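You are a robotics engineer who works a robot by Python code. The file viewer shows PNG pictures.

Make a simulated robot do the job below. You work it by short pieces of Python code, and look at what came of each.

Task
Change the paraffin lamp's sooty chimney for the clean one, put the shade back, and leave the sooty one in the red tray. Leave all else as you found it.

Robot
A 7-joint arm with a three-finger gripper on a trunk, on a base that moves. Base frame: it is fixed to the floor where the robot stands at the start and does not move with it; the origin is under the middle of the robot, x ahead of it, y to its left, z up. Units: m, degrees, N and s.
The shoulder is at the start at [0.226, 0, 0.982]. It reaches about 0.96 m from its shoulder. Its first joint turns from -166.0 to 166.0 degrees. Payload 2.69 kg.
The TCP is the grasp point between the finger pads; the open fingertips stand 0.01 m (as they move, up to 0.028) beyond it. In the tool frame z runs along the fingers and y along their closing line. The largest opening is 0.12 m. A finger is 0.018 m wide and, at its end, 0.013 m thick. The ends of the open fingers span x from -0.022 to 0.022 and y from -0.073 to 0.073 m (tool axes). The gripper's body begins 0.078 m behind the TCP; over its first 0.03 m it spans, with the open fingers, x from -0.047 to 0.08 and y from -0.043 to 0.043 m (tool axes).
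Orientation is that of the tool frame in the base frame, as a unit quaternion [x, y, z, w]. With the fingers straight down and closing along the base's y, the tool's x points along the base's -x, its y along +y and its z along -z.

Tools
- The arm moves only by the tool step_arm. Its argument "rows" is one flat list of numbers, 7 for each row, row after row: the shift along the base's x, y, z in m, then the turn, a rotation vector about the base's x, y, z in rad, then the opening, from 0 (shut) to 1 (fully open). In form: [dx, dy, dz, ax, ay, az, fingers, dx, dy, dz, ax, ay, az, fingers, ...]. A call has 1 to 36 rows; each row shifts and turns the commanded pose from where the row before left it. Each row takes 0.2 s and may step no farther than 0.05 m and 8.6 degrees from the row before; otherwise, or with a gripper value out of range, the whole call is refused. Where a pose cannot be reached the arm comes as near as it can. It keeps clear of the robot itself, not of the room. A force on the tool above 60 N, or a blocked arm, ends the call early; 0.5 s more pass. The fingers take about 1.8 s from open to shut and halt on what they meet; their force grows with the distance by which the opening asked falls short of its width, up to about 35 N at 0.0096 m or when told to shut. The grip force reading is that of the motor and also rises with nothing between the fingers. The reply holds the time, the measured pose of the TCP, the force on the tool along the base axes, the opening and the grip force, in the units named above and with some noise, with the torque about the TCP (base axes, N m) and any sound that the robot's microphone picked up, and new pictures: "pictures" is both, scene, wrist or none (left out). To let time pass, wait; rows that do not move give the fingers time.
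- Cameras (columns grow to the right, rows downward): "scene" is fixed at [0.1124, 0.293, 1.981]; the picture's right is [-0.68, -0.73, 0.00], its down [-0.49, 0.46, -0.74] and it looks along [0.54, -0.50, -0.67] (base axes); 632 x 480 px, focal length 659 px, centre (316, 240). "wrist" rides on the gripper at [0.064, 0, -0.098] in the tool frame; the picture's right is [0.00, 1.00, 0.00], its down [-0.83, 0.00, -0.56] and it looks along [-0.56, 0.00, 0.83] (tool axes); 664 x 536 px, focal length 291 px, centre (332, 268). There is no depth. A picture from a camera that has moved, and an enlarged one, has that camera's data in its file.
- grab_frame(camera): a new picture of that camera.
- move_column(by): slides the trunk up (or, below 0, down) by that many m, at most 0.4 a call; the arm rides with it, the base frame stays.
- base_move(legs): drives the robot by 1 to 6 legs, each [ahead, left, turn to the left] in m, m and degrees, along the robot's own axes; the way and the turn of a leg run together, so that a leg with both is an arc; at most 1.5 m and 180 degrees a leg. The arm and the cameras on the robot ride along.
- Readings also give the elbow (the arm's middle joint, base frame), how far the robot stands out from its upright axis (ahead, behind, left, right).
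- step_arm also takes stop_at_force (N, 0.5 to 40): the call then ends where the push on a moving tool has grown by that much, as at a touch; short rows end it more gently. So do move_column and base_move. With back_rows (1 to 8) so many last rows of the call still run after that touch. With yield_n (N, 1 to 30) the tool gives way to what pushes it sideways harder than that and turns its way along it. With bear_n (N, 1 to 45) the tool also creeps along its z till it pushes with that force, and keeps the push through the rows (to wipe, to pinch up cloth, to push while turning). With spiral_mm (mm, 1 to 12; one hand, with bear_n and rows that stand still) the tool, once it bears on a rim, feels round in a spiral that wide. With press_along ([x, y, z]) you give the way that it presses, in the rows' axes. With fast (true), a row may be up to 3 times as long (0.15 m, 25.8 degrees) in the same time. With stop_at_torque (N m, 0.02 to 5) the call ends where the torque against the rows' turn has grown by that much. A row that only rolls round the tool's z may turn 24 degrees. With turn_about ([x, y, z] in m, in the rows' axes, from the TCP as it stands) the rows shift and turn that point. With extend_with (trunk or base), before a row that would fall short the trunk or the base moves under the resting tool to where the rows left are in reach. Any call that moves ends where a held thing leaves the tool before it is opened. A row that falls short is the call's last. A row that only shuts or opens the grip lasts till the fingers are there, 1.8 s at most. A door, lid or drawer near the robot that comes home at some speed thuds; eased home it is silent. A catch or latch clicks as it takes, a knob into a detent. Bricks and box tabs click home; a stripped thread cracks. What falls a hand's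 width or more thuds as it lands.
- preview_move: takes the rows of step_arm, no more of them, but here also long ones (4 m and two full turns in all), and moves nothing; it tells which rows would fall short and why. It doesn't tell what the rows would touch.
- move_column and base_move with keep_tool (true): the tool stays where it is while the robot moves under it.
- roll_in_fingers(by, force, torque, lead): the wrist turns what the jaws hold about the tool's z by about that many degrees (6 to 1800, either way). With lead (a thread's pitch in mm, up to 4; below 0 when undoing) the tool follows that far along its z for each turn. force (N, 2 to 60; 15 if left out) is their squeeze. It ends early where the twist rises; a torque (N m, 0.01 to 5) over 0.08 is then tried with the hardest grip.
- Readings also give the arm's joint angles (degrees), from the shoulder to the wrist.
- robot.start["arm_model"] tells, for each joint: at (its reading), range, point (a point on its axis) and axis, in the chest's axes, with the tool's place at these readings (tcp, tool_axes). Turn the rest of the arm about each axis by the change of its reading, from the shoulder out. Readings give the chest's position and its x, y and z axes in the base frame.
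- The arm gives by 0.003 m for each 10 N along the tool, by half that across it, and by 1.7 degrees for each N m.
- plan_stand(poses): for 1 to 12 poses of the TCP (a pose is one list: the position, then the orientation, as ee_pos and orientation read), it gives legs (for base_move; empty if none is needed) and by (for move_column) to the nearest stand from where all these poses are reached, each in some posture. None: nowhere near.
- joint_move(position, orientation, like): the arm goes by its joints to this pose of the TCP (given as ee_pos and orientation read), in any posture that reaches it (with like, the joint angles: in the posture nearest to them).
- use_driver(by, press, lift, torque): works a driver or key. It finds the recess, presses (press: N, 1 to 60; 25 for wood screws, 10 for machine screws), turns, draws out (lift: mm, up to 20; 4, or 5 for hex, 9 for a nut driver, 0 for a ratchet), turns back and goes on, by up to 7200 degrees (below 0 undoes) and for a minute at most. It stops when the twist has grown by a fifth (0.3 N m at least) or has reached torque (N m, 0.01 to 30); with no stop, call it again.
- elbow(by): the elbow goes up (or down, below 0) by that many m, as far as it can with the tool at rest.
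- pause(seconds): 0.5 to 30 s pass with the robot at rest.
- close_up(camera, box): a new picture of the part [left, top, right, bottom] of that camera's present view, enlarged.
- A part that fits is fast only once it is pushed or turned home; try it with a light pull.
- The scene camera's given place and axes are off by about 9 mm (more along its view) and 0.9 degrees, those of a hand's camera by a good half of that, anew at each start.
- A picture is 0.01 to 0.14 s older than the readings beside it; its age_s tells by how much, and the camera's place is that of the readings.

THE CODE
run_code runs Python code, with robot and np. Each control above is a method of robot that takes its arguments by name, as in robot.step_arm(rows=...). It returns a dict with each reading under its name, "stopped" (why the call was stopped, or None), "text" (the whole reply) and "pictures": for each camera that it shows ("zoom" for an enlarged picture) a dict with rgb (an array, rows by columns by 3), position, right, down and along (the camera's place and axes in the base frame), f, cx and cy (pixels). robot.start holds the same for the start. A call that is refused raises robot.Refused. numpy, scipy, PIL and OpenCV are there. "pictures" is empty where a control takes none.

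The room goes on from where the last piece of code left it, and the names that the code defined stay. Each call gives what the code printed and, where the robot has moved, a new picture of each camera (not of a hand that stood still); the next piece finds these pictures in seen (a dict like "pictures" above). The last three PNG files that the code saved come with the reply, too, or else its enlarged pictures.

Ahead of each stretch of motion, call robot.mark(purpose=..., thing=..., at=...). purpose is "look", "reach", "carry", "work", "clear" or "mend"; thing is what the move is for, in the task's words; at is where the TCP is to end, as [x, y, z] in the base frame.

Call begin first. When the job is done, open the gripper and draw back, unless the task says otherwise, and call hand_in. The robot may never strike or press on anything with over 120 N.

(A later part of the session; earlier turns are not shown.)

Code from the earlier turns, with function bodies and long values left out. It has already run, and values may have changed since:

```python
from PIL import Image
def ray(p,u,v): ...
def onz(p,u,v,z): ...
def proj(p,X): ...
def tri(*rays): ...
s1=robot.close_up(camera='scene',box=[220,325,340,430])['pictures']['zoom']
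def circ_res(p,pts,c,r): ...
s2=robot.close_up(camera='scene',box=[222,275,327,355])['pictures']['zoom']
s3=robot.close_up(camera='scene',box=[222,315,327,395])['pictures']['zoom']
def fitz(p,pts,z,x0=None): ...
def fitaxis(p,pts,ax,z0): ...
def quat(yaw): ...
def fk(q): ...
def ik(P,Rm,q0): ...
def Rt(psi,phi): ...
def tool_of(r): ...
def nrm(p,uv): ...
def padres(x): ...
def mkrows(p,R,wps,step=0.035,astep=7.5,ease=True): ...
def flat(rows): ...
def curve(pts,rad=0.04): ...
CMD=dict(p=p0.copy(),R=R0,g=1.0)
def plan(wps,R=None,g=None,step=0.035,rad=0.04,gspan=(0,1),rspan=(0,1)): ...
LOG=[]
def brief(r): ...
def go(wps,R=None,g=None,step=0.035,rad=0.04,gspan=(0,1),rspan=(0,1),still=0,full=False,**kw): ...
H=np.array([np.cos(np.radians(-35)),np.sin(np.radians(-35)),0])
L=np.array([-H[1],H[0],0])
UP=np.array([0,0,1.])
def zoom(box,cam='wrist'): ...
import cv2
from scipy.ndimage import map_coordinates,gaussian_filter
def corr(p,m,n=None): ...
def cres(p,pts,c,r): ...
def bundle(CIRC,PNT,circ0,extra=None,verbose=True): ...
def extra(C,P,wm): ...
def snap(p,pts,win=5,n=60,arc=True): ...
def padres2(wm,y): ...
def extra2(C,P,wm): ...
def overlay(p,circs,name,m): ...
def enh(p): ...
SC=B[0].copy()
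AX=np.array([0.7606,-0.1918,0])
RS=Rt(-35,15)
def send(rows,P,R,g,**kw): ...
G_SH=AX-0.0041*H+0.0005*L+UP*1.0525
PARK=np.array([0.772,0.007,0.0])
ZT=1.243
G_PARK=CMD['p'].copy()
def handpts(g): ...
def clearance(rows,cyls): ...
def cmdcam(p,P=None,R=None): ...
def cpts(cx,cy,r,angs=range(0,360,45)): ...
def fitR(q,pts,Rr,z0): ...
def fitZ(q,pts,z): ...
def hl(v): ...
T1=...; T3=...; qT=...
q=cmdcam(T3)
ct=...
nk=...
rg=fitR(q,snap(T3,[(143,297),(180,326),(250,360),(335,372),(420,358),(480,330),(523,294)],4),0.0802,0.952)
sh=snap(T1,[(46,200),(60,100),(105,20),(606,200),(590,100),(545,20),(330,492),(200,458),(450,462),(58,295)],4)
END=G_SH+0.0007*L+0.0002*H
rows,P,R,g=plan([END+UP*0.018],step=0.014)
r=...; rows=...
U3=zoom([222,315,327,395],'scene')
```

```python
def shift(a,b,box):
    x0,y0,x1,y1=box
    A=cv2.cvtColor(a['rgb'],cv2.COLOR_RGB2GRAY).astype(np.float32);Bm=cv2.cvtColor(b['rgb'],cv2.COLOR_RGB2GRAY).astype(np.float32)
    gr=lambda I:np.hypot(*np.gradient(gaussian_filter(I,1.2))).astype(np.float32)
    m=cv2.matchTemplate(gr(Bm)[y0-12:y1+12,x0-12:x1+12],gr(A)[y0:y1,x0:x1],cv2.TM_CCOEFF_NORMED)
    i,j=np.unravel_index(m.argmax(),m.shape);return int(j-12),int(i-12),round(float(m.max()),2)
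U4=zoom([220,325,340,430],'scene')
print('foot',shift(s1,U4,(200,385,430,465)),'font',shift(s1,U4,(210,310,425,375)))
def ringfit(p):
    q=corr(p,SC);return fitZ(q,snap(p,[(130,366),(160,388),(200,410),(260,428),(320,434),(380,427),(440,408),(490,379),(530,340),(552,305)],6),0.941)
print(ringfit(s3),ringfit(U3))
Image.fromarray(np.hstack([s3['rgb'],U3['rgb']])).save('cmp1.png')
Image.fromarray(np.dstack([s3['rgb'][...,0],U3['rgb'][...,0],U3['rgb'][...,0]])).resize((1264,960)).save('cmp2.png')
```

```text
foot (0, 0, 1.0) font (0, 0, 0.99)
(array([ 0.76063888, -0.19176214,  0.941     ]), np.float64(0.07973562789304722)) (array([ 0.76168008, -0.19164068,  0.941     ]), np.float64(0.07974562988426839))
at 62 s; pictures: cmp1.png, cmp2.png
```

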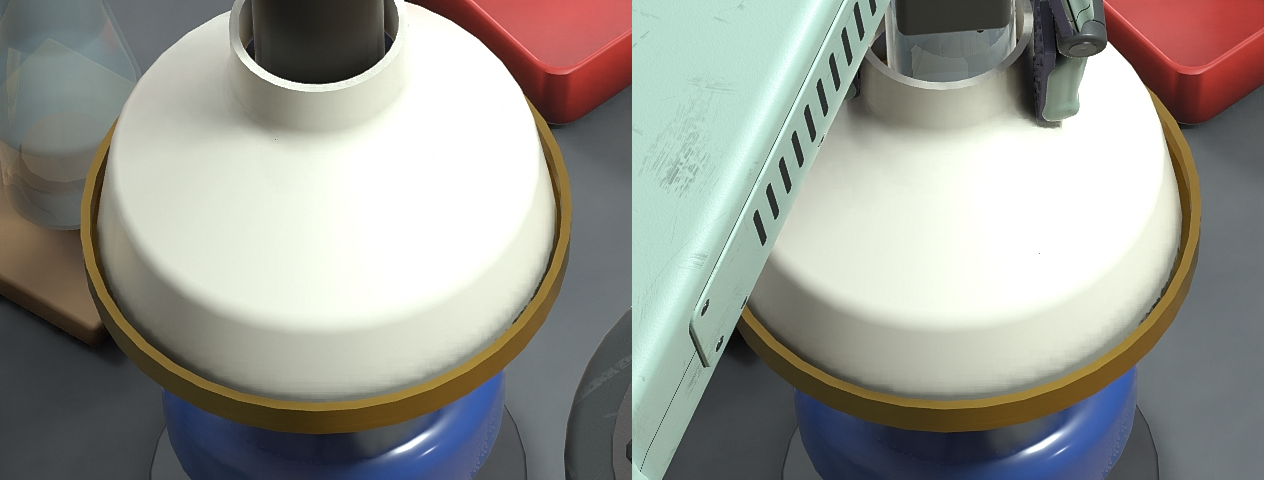

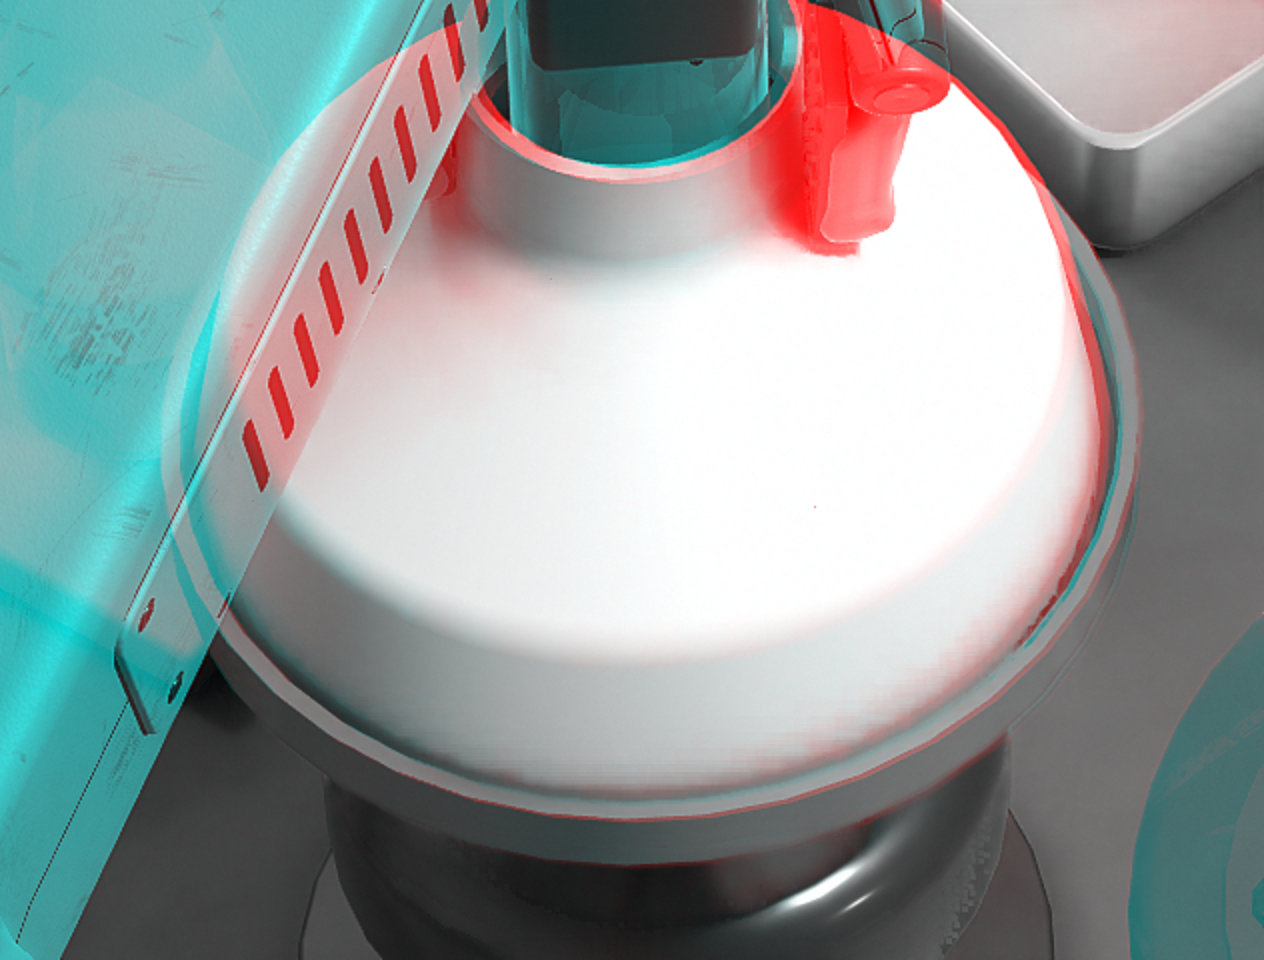

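```python
d=-0.0012*L-0.0004*H-0.0007*UP
robot.mark(purpose='carry',thing='shade',at=list(CMD['p']+d))
r=send([list(d)+[0,0,0,0.33]],CMD['p']+d,RS,0.33,pictures='none')
HOME=np.array([0.50,-0.24,1.17])
CMD['g']=0.68
rows,P,R,g=plan([CMD['p']-0.03*H+UP*0.115,HOME],g=1.0,gspan=(0.0,0.6),rad=0.06,step=0.035)
cl=clearance(rows,[(0.76,-0.192,1.108,0.021),(0.7606,-0.1918,1.045,0.028)]);print(cl)
pv=robot.preview_move(rows=flat(rows))['text'];print(pv)
if pv.startswith('every') and cl[0].min()>=12 and cl[1].min()>=8:
    robot.mark(purpose='clear',thing='shade',at=list(HOME))
    r=send([[0]*6+[0.68]]+rows,P,R,g,pictures='both')
    V1=zoom([215,275,340,425],'scene');V2=zoom([275,215,405,340],'scene')
    c=proj(r['pictures']['wrist'],AX+UP*0.95)[0];print(c)
```

```text
t 62.3 pos [ 0.7567 -0.1896  1.0513] err [-0.4 -0.3  0.5] rot err [ 0.05  0.03 -0.11] F [0.1, 1.1, -0.6] T [0.0, 0.01, 0.02] w 0.0533 gf 34.6 stop None
['joint angles: [-29.4, 106.9, 69.8, 89.1, 80.0, 96.6, -29.0]', 'elbow: [0.5398, 0.1378, 1.1489]', 'chest position: [0.1268, 0.0014, 1.0324]']
[[ 20  23  26  28  38  47  63  87 116 147 168 179]
 [ 14  20  49  78  96 103 110 125 145 169 188 197]]
every row is in reach
t 66.0 pos [ 0.4979 -0.2408  1.1691] err [-2.1 -0.8 -0.9] rot err [ 0.02 -0.08 -0.11] F [0.1, 0.3, 0.3] T [-0.02, 0.01, 0.01] w 0.1202 gf 0.0 stop None
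['joint angles: [-27.9, 121.1, 47.6, 109.3, 57.6, 105.8, -63.6]', 'elbow: [0.4994, 0.1127, 1.2382]', 'chest position: [0.1268, 0.0014, 1.0321]']
[122.57871347  -5.42166829]
at 66 s; pictures: scene, wrist, 131_zoom.png, 132_zoom.png
```

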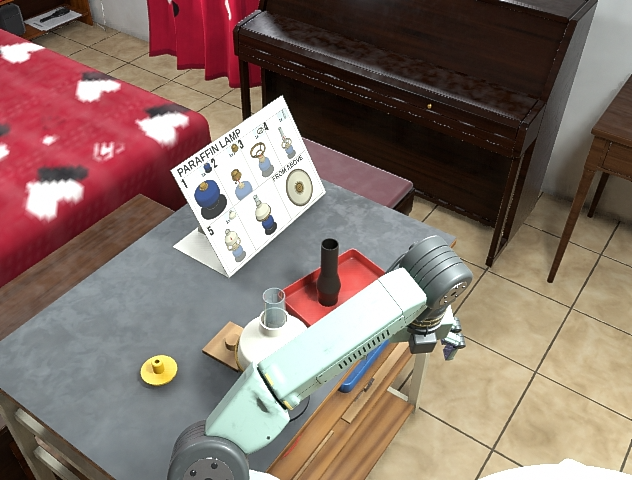

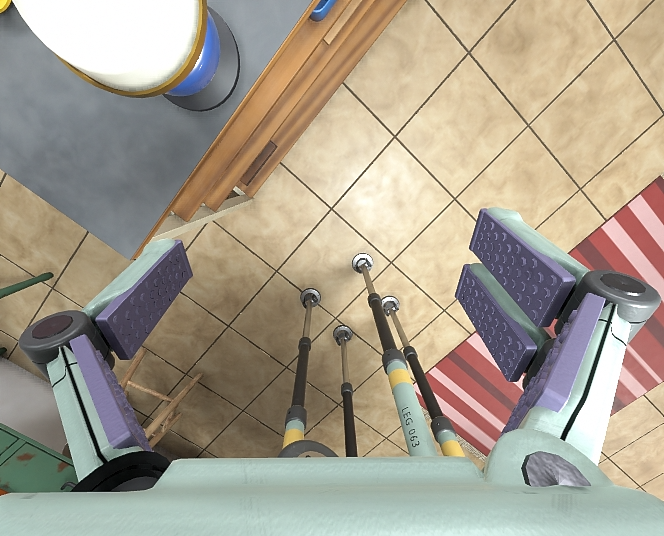

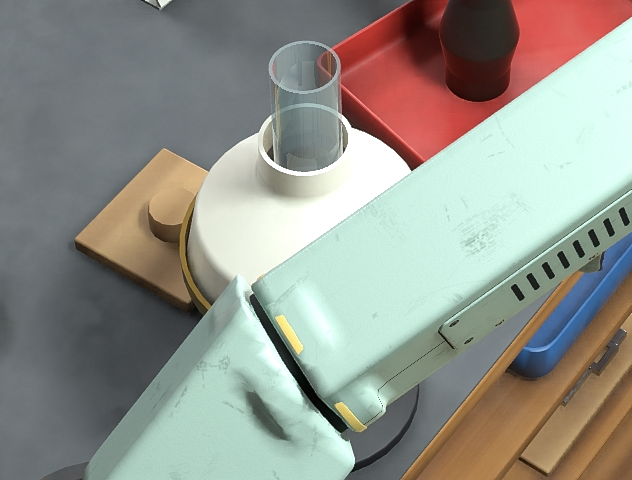

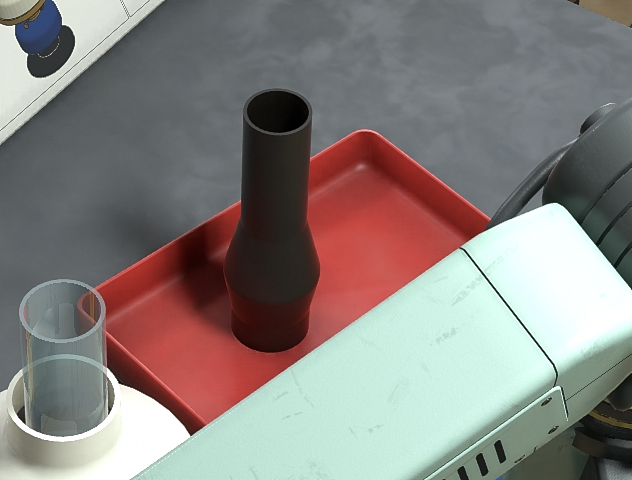

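```python
X1=zoom([222,275,327,355],'scene');X2=zoom([10,0,250,130])
Image.fromarray(np.hstack([s2['rgb'],X1['rgb']])).save('cmp1.png');Image.fromarray(X2['rgb']).save('cmp2.png')
print('neck',shift(s2,X1,(225,250,410,345)),'top',shift(s2,X1,(240,70,385,180)),'shade side',shift(s2,X1,(105,300,180,440)))
print([l['text'] for l in LOG if 'sound' in l['text'] or 'heard' in l['text']])
```

```text
neck (-4, -2, 0.86) top (0, 1, 0.76) shade side (-3, -3, 0.83)
[]
at 66 s; pictures: cmp1.png, cmp2.png
```

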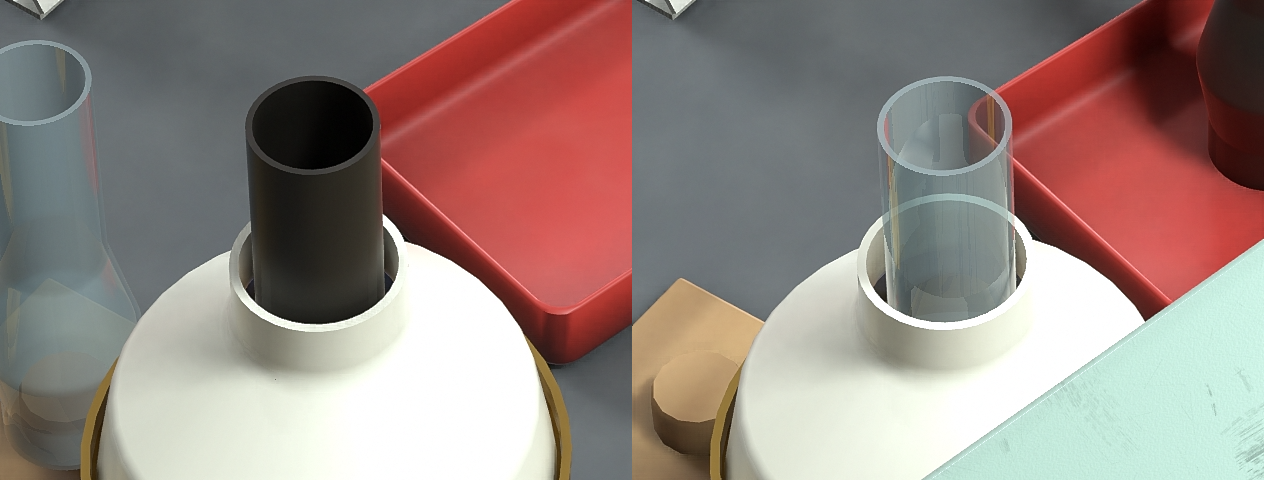

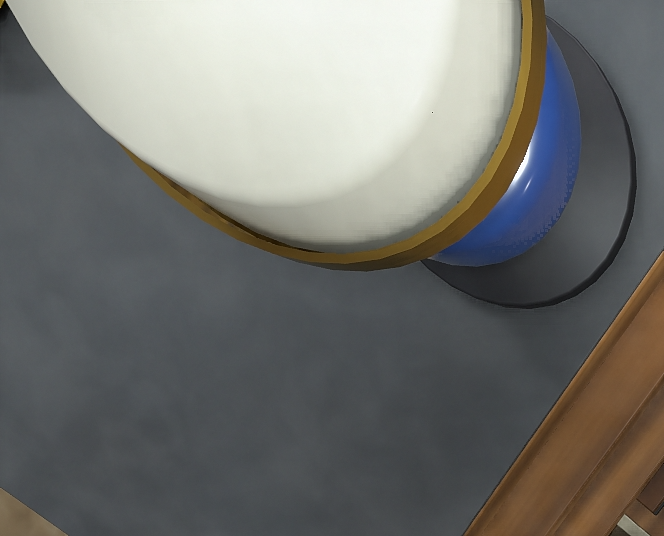

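Request:
hand_in()

```text
Handed in.
```

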